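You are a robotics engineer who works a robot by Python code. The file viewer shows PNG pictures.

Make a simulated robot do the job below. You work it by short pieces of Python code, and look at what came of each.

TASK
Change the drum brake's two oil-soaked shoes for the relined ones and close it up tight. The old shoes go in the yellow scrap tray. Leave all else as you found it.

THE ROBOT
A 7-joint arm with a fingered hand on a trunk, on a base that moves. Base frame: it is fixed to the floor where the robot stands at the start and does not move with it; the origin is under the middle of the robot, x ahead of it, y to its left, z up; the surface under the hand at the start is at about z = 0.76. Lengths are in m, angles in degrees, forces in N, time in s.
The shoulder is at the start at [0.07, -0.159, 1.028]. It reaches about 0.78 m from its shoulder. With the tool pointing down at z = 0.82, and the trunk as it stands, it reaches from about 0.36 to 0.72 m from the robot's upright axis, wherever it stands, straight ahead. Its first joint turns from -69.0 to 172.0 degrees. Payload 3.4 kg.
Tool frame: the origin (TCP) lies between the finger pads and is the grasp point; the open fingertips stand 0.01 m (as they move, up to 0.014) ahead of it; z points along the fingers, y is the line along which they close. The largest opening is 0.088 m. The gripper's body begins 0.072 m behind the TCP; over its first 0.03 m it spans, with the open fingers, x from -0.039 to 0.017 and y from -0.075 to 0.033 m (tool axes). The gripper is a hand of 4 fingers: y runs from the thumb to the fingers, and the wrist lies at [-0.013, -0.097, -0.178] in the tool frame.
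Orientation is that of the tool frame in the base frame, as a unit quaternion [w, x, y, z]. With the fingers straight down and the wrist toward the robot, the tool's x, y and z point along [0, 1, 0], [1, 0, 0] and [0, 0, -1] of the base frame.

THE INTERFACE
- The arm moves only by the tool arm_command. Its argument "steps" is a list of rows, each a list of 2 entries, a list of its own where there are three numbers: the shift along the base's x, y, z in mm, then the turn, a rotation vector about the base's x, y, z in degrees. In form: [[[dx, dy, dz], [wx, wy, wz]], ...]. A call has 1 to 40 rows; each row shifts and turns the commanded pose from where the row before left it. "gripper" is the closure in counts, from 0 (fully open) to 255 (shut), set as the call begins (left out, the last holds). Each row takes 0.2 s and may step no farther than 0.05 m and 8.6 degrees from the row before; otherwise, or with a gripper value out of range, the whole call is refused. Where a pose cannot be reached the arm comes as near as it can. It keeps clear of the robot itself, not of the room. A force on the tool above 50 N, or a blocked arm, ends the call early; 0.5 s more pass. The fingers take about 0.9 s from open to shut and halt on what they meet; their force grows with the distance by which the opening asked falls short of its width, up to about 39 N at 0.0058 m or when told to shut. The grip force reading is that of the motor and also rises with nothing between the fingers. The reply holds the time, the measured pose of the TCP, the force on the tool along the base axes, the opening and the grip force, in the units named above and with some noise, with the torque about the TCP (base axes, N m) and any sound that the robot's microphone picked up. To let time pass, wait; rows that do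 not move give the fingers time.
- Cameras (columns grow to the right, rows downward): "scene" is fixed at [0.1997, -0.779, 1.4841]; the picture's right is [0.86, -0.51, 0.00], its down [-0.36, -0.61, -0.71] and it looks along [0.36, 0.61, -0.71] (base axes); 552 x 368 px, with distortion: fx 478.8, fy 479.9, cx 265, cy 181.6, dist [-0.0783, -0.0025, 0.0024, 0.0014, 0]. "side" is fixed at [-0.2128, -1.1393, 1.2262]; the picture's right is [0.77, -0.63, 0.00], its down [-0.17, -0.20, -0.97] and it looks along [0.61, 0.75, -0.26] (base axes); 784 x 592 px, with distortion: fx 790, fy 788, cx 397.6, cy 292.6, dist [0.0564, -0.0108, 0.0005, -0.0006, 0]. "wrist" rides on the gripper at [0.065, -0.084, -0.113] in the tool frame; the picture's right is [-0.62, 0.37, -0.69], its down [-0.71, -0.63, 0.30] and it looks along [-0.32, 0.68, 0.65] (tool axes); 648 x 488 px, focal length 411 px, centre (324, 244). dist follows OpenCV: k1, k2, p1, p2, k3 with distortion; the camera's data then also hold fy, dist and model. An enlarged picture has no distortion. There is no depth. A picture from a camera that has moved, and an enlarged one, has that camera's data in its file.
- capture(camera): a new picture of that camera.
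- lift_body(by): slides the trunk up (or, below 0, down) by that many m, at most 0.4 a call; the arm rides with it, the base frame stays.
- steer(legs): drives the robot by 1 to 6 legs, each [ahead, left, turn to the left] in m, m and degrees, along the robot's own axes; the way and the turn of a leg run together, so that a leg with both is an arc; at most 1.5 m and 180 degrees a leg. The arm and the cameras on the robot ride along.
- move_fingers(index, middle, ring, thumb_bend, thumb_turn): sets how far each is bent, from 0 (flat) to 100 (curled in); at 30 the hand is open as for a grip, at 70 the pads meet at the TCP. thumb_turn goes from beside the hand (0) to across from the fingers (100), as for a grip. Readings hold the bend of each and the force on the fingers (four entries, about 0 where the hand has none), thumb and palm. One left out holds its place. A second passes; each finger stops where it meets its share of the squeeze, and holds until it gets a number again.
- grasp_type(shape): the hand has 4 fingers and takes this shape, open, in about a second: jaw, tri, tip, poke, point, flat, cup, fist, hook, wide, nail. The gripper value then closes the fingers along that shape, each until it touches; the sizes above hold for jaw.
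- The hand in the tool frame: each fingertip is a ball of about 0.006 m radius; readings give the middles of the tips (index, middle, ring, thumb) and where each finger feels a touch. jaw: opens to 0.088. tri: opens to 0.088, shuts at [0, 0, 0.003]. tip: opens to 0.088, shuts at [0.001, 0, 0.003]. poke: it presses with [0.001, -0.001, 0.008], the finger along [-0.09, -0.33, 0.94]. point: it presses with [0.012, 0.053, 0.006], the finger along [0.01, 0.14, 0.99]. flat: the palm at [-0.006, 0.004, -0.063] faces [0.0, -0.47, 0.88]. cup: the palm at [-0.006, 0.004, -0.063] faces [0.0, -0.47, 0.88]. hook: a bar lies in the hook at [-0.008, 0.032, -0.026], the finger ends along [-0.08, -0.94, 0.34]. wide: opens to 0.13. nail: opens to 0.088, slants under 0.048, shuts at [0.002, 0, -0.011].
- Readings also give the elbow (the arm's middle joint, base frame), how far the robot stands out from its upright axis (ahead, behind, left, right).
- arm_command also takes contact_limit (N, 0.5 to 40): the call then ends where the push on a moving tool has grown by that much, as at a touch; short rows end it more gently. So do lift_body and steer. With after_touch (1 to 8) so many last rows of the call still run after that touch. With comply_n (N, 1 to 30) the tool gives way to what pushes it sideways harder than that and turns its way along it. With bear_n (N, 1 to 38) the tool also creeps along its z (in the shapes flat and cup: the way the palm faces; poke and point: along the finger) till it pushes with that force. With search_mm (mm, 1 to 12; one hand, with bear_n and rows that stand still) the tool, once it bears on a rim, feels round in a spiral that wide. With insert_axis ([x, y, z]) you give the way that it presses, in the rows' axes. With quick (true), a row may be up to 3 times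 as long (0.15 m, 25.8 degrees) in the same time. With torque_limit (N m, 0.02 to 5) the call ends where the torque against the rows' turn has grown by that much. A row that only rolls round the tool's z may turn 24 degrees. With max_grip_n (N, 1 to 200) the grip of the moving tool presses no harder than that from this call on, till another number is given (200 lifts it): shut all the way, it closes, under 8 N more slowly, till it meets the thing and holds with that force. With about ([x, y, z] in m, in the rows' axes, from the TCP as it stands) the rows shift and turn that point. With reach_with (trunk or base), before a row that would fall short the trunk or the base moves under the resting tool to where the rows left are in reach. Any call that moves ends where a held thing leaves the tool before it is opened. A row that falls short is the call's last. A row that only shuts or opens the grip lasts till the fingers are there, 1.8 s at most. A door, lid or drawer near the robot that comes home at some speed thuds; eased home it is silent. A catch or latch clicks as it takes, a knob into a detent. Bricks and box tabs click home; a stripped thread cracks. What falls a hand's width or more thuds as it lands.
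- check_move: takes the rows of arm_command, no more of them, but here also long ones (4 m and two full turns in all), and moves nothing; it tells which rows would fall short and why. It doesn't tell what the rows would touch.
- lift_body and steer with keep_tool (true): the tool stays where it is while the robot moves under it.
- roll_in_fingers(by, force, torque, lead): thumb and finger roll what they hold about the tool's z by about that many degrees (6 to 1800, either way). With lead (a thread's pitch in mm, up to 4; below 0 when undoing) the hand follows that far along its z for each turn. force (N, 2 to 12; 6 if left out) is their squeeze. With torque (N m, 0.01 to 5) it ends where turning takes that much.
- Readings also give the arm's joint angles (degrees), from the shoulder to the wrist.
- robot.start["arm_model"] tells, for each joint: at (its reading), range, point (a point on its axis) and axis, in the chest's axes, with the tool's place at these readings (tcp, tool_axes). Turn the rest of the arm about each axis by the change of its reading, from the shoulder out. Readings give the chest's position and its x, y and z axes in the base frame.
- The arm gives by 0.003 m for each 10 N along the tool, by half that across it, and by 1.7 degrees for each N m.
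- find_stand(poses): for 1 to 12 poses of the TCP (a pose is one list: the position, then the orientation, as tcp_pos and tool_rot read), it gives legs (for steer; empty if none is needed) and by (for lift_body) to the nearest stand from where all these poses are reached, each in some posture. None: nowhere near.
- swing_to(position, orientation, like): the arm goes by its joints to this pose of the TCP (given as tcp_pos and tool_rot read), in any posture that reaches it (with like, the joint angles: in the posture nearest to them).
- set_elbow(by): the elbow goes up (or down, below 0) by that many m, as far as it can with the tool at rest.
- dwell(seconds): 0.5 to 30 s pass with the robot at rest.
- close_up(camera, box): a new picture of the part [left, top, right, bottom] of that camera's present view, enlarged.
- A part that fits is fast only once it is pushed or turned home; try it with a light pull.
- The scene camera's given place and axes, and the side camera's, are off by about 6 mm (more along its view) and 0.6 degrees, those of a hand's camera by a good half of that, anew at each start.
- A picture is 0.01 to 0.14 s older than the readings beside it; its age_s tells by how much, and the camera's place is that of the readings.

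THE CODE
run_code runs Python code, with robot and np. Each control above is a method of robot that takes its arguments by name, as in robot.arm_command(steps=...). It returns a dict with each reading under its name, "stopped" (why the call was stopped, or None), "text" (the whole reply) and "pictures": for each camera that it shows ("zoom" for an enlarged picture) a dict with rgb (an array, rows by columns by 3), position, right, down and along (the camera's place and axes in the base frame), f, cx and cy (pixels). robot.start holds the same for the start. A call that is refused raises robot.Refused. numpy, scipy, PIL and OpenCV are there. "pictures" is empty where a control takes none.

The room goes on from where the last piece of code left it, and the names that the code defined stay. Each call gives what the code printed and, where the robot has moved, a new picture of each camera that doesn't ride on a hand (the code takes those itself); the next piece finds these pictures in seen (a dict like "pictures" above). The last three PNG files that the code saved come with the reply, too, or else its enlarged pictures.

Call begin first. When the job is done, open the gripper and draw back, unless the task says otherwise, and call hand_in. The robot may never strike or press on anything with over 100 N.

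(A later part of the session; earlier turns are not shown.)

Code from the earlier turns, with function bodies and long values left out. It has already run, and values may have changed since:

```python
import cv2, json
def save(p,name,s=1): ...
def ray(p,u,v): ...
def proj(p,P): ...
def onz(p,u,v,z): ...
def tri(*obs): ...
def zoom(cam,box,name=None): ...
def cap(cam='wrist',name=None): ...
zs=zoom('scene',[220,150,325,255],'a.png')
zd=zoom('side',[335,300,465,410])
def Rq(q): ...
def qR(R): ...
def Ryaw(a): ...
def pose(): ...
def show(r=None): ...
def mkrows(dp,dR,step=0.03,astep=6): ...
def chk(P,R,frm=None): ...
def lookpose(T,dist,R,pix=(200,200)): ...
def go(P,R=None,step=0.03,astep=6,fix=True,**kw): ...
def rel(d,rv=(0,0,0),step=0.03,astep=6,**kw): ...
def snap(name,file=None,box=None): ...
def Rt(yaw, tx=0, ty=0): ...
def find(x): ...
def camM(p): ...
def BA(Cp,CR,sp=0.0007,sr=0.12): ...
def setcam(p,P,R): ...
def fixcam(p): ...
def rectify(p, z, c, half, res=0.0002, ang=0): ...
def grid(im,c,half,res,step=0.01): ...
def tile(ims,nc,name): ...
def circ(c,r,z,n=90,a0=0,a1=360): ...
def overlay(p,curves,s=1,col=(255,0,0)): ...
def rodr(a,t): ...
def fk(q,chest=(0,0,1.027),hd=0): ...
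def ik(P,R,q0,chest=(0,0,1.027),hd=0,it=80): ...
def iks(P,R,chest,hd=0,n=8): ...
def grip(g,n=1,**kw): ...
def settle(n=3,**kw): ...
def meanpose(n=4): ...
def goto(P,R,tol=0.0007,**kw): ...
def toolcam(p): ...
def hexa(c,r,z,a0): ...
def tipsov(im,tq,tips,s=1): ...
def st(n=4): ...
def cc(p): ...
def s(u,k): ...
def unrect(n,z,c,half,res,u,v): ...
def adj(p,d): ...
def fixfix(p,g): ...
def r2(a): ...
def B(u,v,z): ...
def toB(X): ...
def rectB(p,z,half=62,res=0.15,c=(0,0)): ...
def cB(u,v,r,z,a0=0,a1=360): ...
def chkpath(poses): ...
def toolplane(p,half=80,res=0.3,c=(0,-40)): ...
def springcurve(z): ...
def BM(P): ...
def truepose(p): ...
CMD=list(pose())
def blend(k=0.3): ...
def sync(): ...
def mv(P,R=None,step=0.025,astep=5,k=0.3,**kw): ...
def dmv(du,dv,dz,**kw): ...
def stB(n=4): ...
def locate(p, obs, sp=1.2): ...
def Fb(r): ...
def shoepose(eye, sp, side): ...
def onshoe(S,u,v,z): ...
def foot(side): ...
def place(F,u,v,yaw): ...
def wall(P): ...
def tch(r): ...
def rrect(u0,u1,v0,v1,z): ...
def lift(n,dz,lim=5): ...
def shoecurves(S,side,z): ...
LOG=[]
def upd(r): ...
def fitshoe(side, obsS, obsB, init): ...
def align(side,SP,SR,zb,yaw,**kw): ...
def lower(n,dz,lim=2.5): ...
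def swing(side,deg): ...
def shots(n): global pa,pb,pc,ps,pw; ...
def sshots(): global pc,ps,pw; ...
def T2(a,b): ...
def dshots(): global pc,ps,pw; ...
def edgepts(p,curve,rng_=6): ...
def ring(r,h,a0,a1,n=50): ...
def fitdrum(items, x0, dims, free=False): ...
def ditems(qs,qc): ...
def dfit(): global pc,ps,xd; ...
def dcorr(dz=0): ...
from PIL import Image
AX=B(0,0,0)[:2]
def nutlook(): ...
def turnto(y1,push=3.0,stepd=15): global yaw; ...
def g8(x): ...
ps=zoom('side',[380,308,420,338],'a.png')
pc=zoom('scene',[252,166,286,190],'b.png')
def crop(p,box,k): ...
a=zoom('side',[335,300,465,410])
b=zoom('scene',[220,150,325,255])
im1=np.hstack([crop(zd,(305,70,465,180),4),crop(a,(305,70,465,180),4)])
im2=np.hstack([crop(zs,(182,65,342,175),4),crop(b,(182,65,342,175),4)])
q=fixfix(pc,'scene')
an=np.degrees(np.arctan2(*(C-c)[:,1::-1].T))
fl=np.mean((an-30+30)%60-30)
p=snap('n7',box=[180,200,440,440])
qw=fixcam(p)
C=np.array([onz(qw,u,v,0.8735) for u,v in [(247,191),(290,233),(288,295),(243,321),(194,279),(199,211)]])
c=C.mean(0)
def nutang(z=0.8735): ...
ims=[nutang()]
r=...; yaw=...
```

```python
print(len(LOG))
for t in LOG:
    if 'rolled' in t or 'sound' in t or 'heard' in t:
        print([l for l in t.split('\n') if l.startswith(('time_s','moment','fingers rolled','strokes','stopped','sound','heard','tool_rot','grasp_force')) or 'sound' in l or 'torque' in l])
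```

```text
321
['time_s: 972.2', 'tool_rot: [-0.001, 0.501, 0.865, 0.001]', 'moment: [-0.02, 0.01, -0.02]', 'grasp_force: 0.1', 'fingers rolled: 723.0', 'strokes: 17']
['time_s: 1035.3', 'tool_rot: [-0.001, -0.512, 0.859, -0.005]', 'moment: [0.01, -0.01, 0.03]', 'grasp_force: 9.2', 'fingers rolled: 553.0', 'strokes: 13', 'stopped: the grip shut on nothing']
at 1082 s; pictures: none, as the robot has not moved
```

```python
yaw+=9; r=mv(CMD[0],Ryaw(yaw),astep=3,k=0); r=stB(2)
r=grip(140,3); r=stB(2)
yaw=-6; r=mv(CMD[0],Ryaw(yaw),astep=3,k=0)
r=grip(165,2); r=grip(255,1,max_grip_n=200); r=stB(4); print(tch(r))
ims=[nutang()]; Ms=[]
for i in range(10):
    F=np.array(r['mean force']); dP=np.clip(0.1*F,-0.3,0.3)*(np.abs(F)>1)*1e-3
    yaw-=4
    r=mv(CMD[0]+dP,Ryaw(yaw),astep=2,k=0); r=stB(3); Ms.append(r['moment'][2])
    if 'sound' in r['text']: print(r['text']); break
    ims.append(nutang())
    if r['stopped'] or abs(r['moment'][2])>0.55 or r['finger forces'][4]<5 or (i>3 and Ms[-1]<max(Ms)-0.08): break
tile([cv2.resize(i[100:480,150:620].astype(np.uint8),None,fx=.75,fy=.75) for i in ims],4,'a.png')
snap('n8','b.png',box=[180,200,440,440])
```

```text
B [  0.4   1.3 872.2] cmd [  0.3   2.  872.7] rv [ 0.2 -0.3  2.2] Fb [ 0.22 -3.17 -0.03] M [0.0, 0.05, 0.24] gap 0.0137 ff [27.5, 0.0, 0.1, 0.0, 27.6, 0.0]
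B [  1.9   2.3 873.3] cmd [  0.3   2.  872.7] rv [ 0.2 -0.4  1.8] Fb [ 0.07 -0.16  0.05] M [0.02, -0.01, 0.04] gap 0.0386 ff [0.0, 0.0, 0.0, 0.0, 0.0, 0.1]
B [ -1.3   1.1 872.3] cmd [  0.3   2.  872.7] rv [ 0.2 -0.3  5.6] Fb [-4.73  0.24  0.15] M [-0.01, -0.04, -0.03] gap 0.0184 ff [30.1, 0.0, 0.1, 0.1, 34.8, 0.0]
[[-0.1, 13.1, 1.6], None, None, [0.8, -9.9, 1.9]]
B [ -1.5   2.8 873. ] cmd [ -0.    2.1 872.7] rv [ 0.6 -0.2  1.6] Fb [-3.9   1.13  0.03] M [0.0, -0.04, 0.06] gap 0.0185 ff [30.4, 0.0, 0.1, 0.0, 34.4, 0.1]
B [ -1.3   3.  873. ] cmd [ -0.4   2.2 872.7] rv [ 0.3 -0.  -2. ] Fb [-3.73  1.28 -0.05] M [0.02, -0.02, 0.19] gap 0.0182 ff [32.0, 0.1, 0.0, 0.0, 35.4, 0.0]
B [ -0.7   2.8 871.7] cmd [ -0.7   2.3 872.7] rv [ 0.6 -0.1 -6.1] Fb [-2.61  0.79  0.09] M [0.0, -0.04, 0.21] gap 0.0182 ff [33.4, 0.0, 0.0, 0.0, 36.1, 0.0]
B [ -0.5   2.4 871.7] cmd [ -1.    2.4 872.7] rv [ 0.2 -0.1 -9.7] Fb [-2.28  1.43  0.01] M [-0.02, -0.02, 0.38] gap 0.0178 ff [34.8, 0.1, 0.0, 0.0, 37.2, 0.1]
B [ -0.4   2.6 871.7] cmd [ -1.2   2.5 872.7] rv [  0.4  -0.1 -13.3] Fb [-0.44  0.86 -0.22] M [-0.02, -0.04, 0.42] gap 0.018 ff [36.0, 0.0, 0.0, 0.0, 36.6, 0.0]
B [ -0.3   2.6 872. ] cmd [ -1.2   2.5 872.7] rv [  0.4  -0.3 -17.4] Fb [-0.65  0.76 -2.26] M [0.01, -0.01, 0.44] gap 0.018 ff [35.9, 0.0, 0.1, 0.1, 36.7, 0.0]
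B [ -0.2   2.7 871.8] cmd [ -1.2   2.5 872.5] rv [  0.    0.  -21.3] Fb [-0.86  1.07 -0.27] M [-0.01, -0.04, 0.48] gap 0.018 ff [36.6, 0.1, 0.0, 0.1, 37.4, 0.1]
B [ -1.2   2.7 873.3] cmd [ -1.2   2.7 872.5] rv [  0.1  -0.2 -25.3] Fb [-0.06  1.26 -0.16] M [0.02, -0.04, 0.51] gap 0.018 ff [37.8, 0.1, 0.0, 0.1, 37.7, 0.0]
B [ -0.9   3.2 873.3] cmd [ -1.2   2.8 872.5] rv [  0.3  -0.  -29.4] Fb [ 0.14  1.6  -0.12] M [0.0, -0.07, 0.49] gap 0.018 ff [38.5, 0.1, 0.0, 0.0, 38.7, 0.1]
B [ -0.5   4.4 872.8] cmd [ -1.3   2.9 872.5] rv [  0.2  -0.1 -33.2] Fb [ 0.04  1.99 -0.19] M [0.02, -0.03, 0.5] gap 0.0178 ff [39.3, 0.0, 0.0, 0.0, 39.5, 0.0]
at 1106 s; pictures: scene, side, a.png, b.png
```

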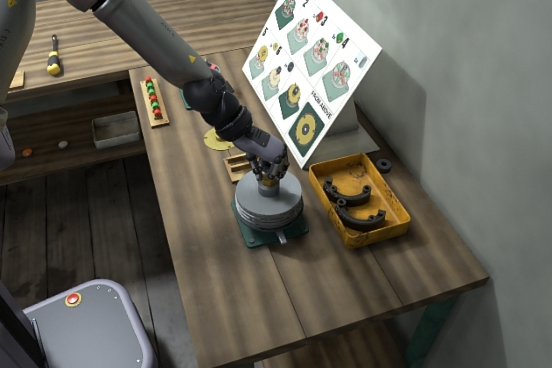

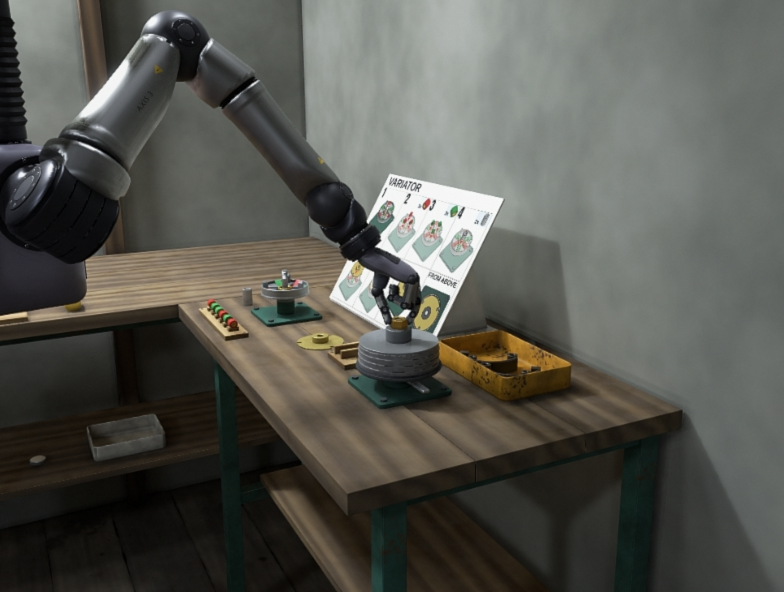

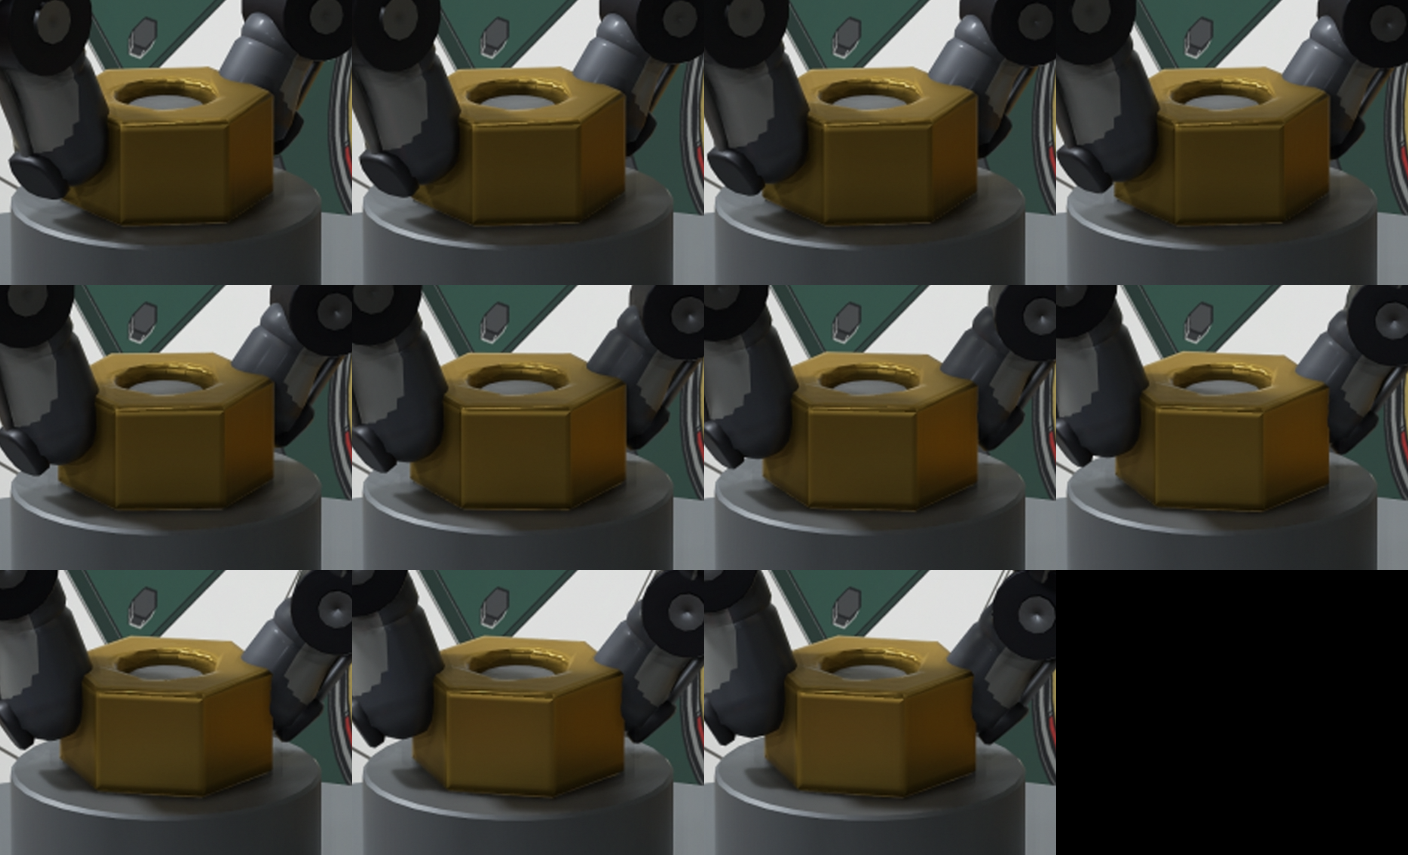

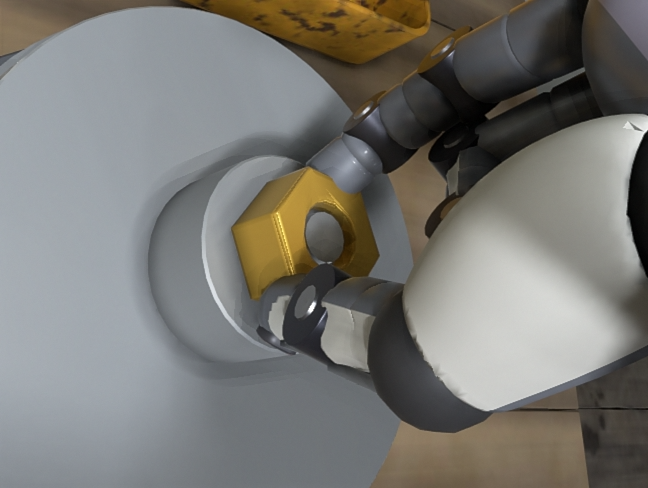

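```python
yaw+=10; r=mv(CMD[0],Ryaw(yaw),astep=3,k=0); r=stB(2)
r=grip(120,3); r=stB(2)
r=dmv(0,0,20,step=0.005,contact_limit=4)
r=mv((0.49,-0.249,0.97),Ryaw(0),step=0.015); r=stB(2)
print([ [l for l in t.split('\n') if 'sound' in l or 'crack' in l] for t in LOG if 'sound' in t or 'crack' in t])
A=[zoom('side',[335,300,465,410]) for i in range(4)]; b=zoom('scene',[220,150,325,255])
a=dict(A[0]); a['rgb']=np.mean([x['rgb'] for x in A],0)
im1=np.hstack([crop(zd,(305,70,465,180),4),crop(a,(305,70,465,180),4)])
im2=np.hstack([crop(zs,(182,65,342,175),4),crop(b,(182,65,342,175),4)])
Image.fromarray(np.vstack([im1,im2])).save('c.png')
for nm,p in (('start',zd),('now',a)):
    print(nm,np.round(p['rgb'][90:112,381:389].mean((1,2))).astype(int))
```

```text
B [ -2.1   2.4 872. ] cmd [ -1.3   2.9 872.5] rv [  0.4  -0.1 -23.8] Fb [-0.66  0.12  0.08] M [0.0, -0.01, 0.35] gap 0.0178 ff [35.2, 0.0, 0.0, 0.0, 35.7, 0.0]
B [ -2.5   2.4 872.2] cmd [ -1.3   2.9 872.5] rv [  0.3  -0.2 -24.4] Fb [ 0.11 -0.05  0.41] M [0.02, 0.02, 0.03] gap 0.048 ff [0.0, 0.0, 0.0, 0.1, 0.0, 0.0]
B [-18.9  -2.5 970.3] cmd [-19.5  -3.4 970.3] rv [ 0.2 -0.3 11.8] Fb [ 0.23 -0.02  0.25] M [-0.02, 0.0, 0.02] gap 0.0481 ff [0.0, 0.0, 0.1, 0.1, 0.0, 0.0]
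[]
start [134 131 142 132  65  51  48  39  40  34  81 143 140 140 140 138 143 149 132 133 133 131]
now [136 134 165 109  54  49  72  41  35  31  80 142 140 138 138 136 138 142 130 132 129 140]
at 1115 s; pictures: scene, side, c.png
```

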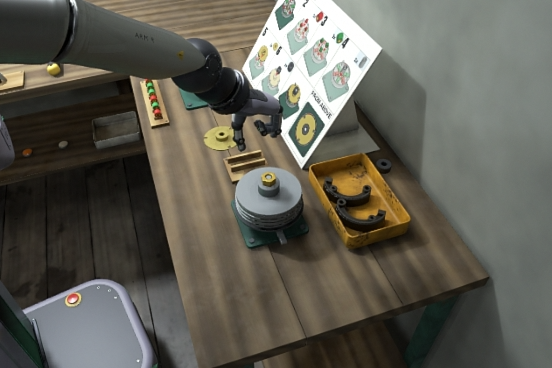

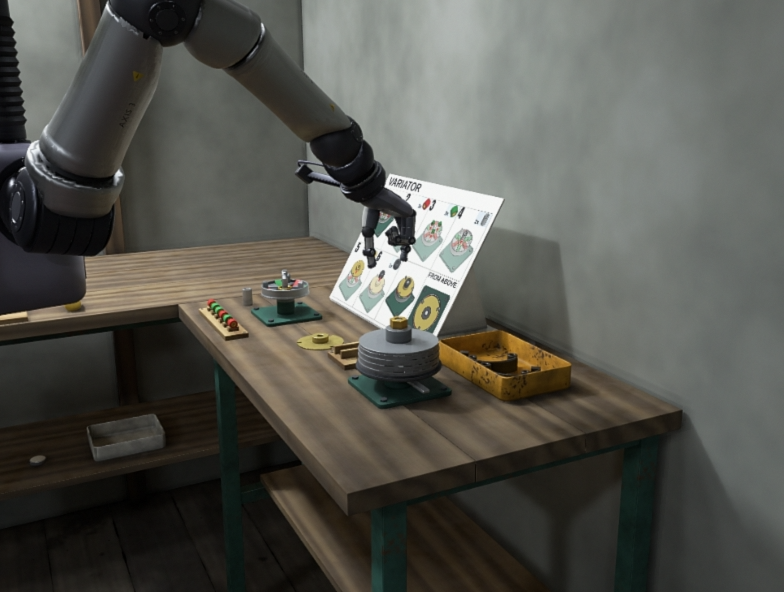

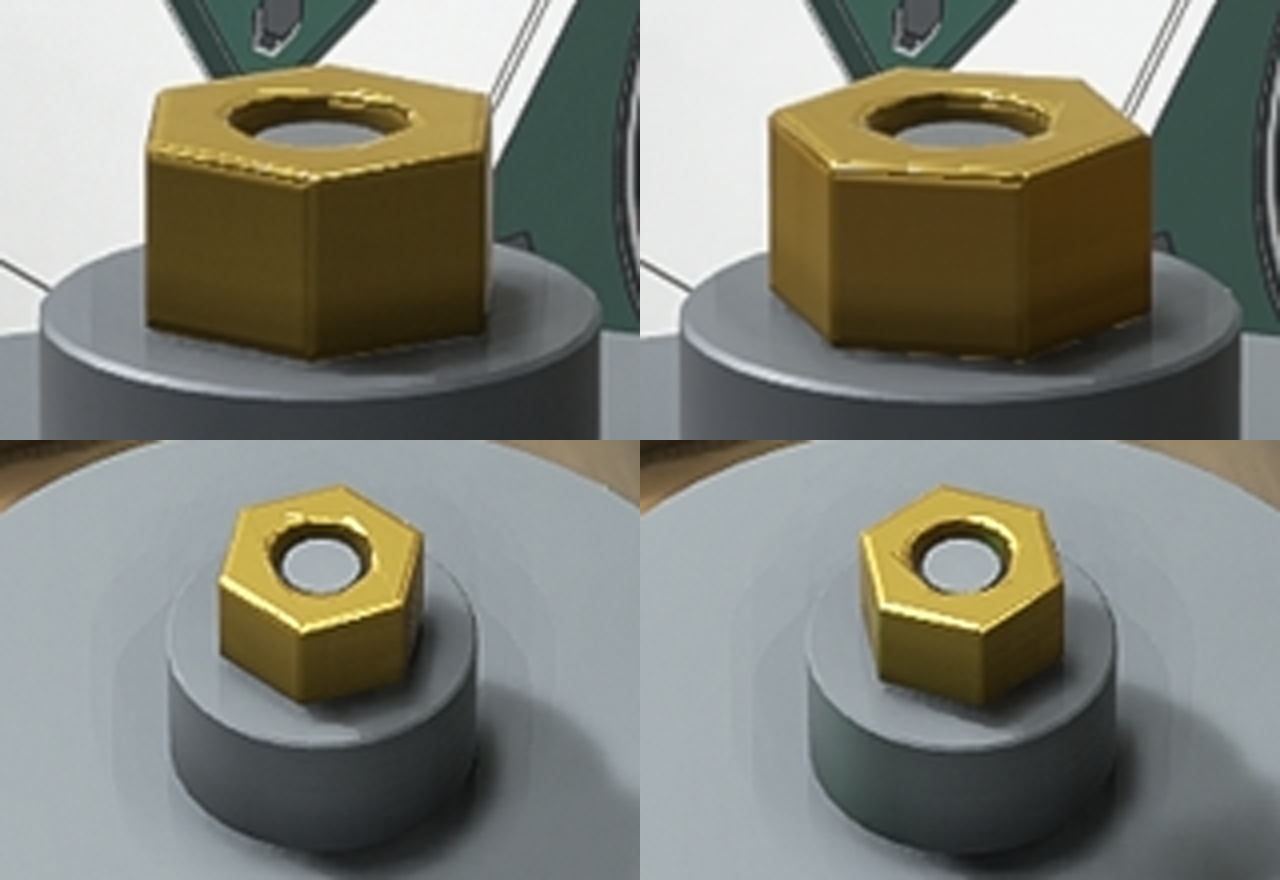

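```python
from scipy.optimize import least_squares
from scipy.ndimage import map_coordinates
def topfit(p,a0,show=None):
    q=fixfix(p,'side'); im=p['rgb'].astype(float); k=q['f']/790/6.03
    def edges(x):
        H=hexa(AX+np.array([x[2],x[3]])*1e-3,0.0135,0.8735+x[1]*1e-3,x[0]+30); return H
    H=edges([a0,0,0,0]); uv=proj(q,H); cc_=uv[:6].mean(0)
    pts=[]
    for i in range(6):
        a,b=uv[i],uv[i+1]; t=(b-a)/np.linalg.norm(b-a); n=np.array([t[1],-t[0]])
        if n@((a+b)/2-cc_)<0: n=-n
        if n[1]>-0.5: continue
        for f in np.linspace(0.15,0.85,15):
            o=a+(b-a)*f; ss=np.linspace(-3.5,3.5,57)*k
            X=o[None]+ss[:,None]*n[None]
            prof=np.stack([map_coordinates(im[...,c],[X[:,1],X[:,0]],order=1) for c in range(3)],1)@[0.299,0.587,0.114]
            g=np.gradient(prof); 
            if abs(prof[-1]-prof[0])<35: continue
            g=g*np.sign(prof[-1]-prof[0]); j=np.argmax(g); w=np.clip(g-0.4*g[j],0,None); w[np.abs(np.arange(57)-j)>12]=0
            pts.append((i,o+n*(w@ss/w.sum()),np.sign(prof[-1]-prof[0])))
    def res(x):
        uv=proj(q,edges([x[0],x[1],0,0])); out=[]
        for i,P,sg in pts:
            a,b=uv[i],uv[i+1]; t=(b-a)/np.linalg.norm(b-a); out.append(((P-a)@np.array([t[1],-t[0]]))/k)
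        return np.array(out)
    so=least_squares(res,[a0,0],loss='soft_l1',f_scale=0.3)
    return so.x.round(3),len(pts),np.std(so.fun).round(2),sum(s_>0 for _,_,s_ in pts)
pn=zoom('side',[380,308,420,338])
print('start',topfit(zd,18)); print('mid',topfit(ps,5)); print('now big',topfit(pn,-24))
for x in A: print('now',topfit(x,-24))
```

```text
start (array([18.652,  0.553]), 29, np.float64(0.91), np.int64(18))
mid (array([4.684, 0.499]), 44, np.float64(0.26), np.int64(33))
now big (array([-20.81 ,   0.463]), 42, np.float64(0.59), np.int64(34))
now (array([-20.868,   0.427]), 40, np.float64(0.61), np.int64(32))
now (array([-21.022,   0.429]), 40, np.float64(0.61), np.int64(32))
now (array([-20.887,   0.426]), 40, np.float64(0.61), np.int64(32))
now (array([-20.903,   0.428]), 40, np.float64(0.61), np.int64(32))
at 1115 s; pictures: 1165_zoom.png
```

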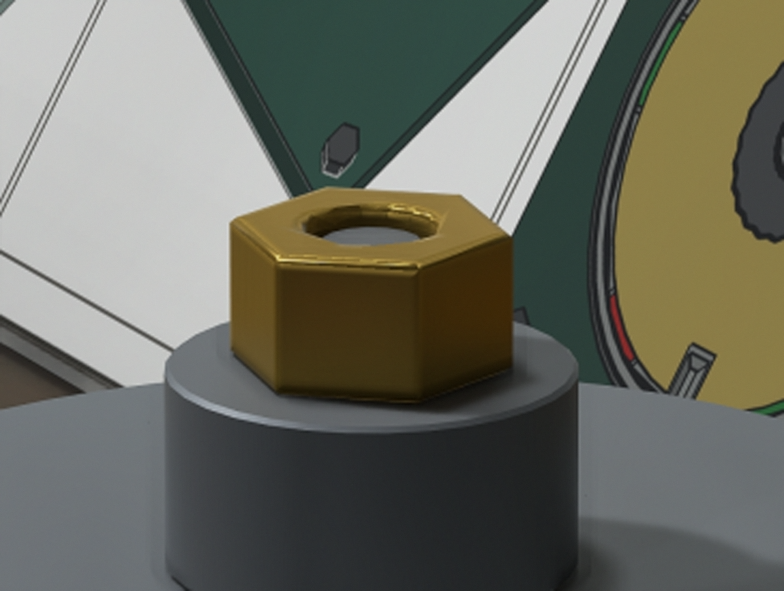

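```python
r=upd(robot.grasp_type(shape='jaw')); r=grip(0,3); sync()
print(chkpath([((0.44,-0.25,1.02),Ryaw(0))]))
r=mv((0.44,-0.25,1.02),Ryaw(0),step=0.02)
r=upd(robot.lift_body(by=0.08)); r=upd(robot.dwell(seconds=2)); sync(); print(r['tcp_pos'],r['finger_gap'],r['finger forces'])
zoom('scene',[225,135,425,268],'a.png')
s0=robot.start['pictures']; 
c1=cap('scene'); c2=cap('side')
Image.fromarray(np.hstack([crop(s0['side'],(190,250,590,420),2),crop(c2,(190,250,590,420),2)])).save('b.png')
Image.fromarray(np.hstack([crop(s0['scene'],(120,20,440,300),2),crop(c1,(120,20,440,300),2)])).save('c.png')
```

```text
every row is in reach
[0.4404, -0.25, 1.1001] 0.0821 [0.0, 0.0, 0.0, 0.0, 0.1, 0.1]
at 1123 s; pictures: scene, side, a.png, b.png, c.png
```

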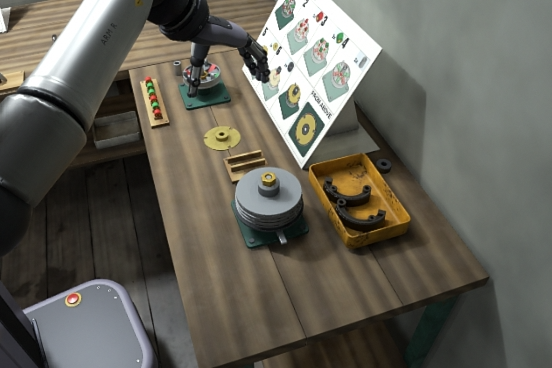

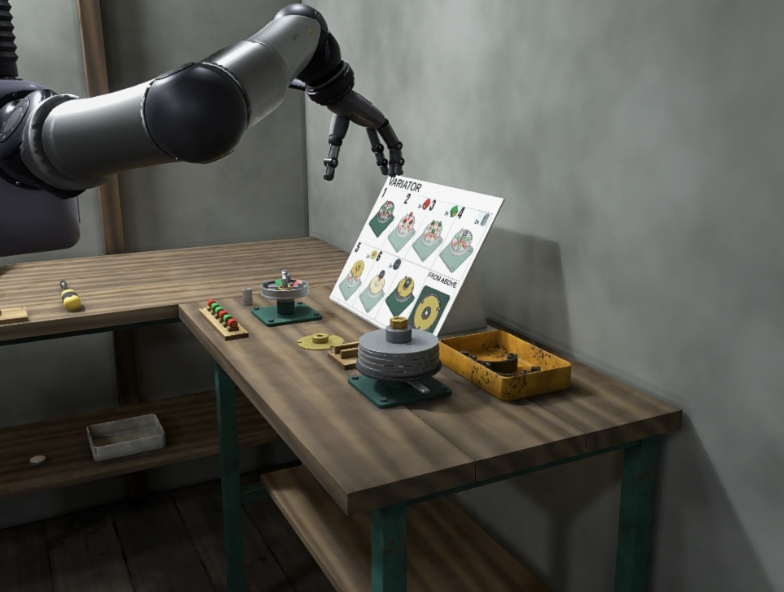

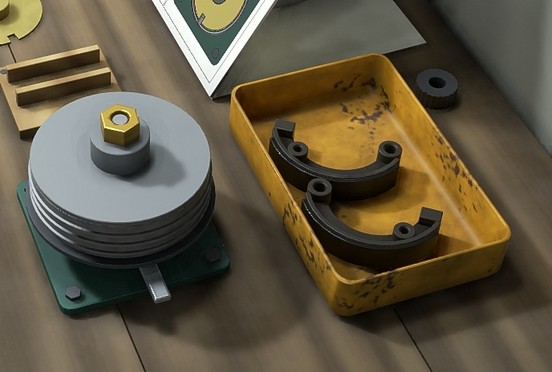

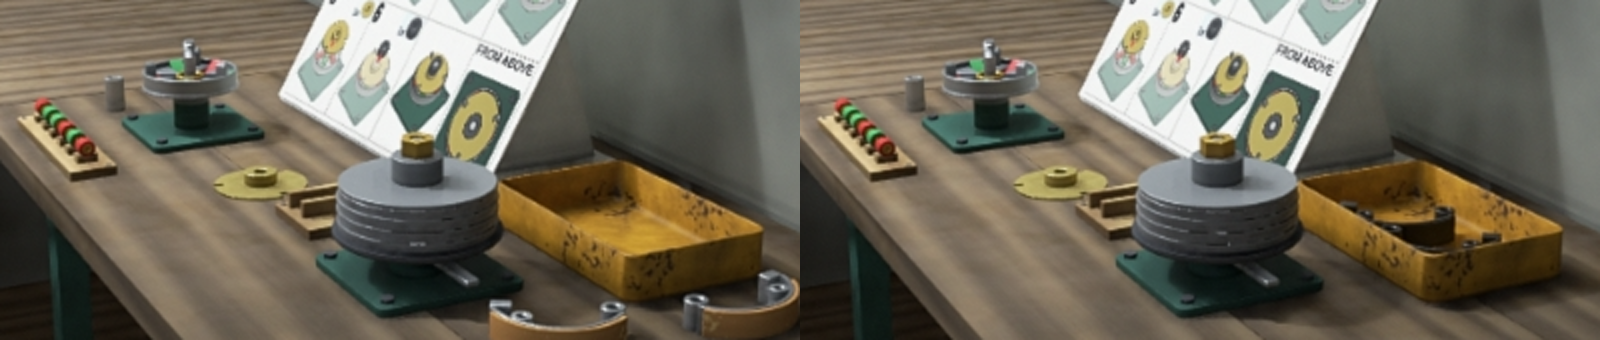

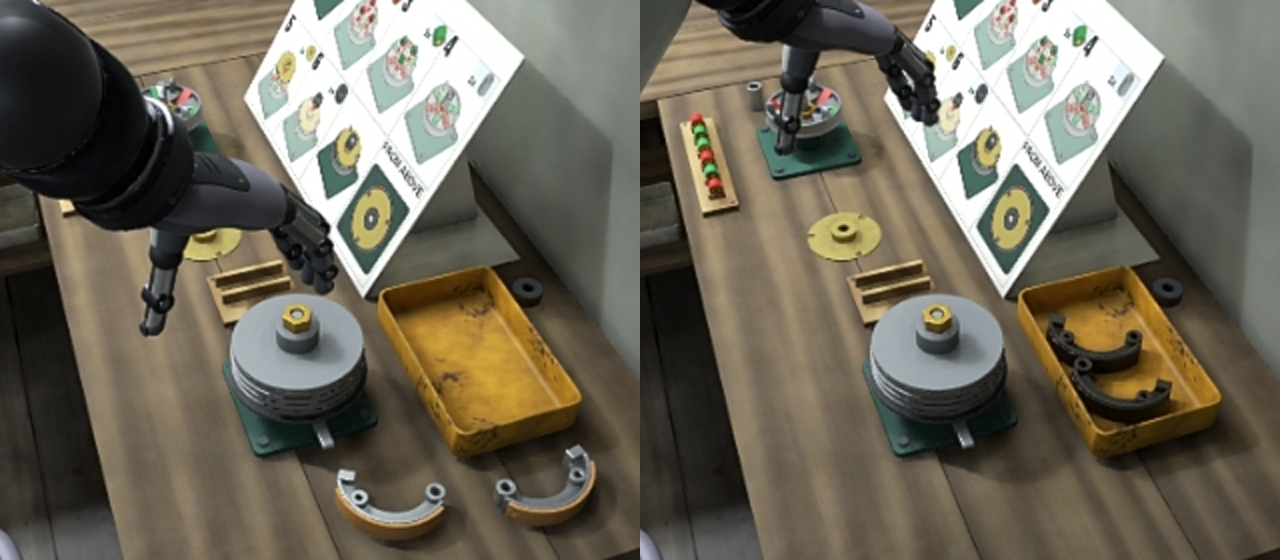

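Request:
hand_in()

```text
Handed in.
```

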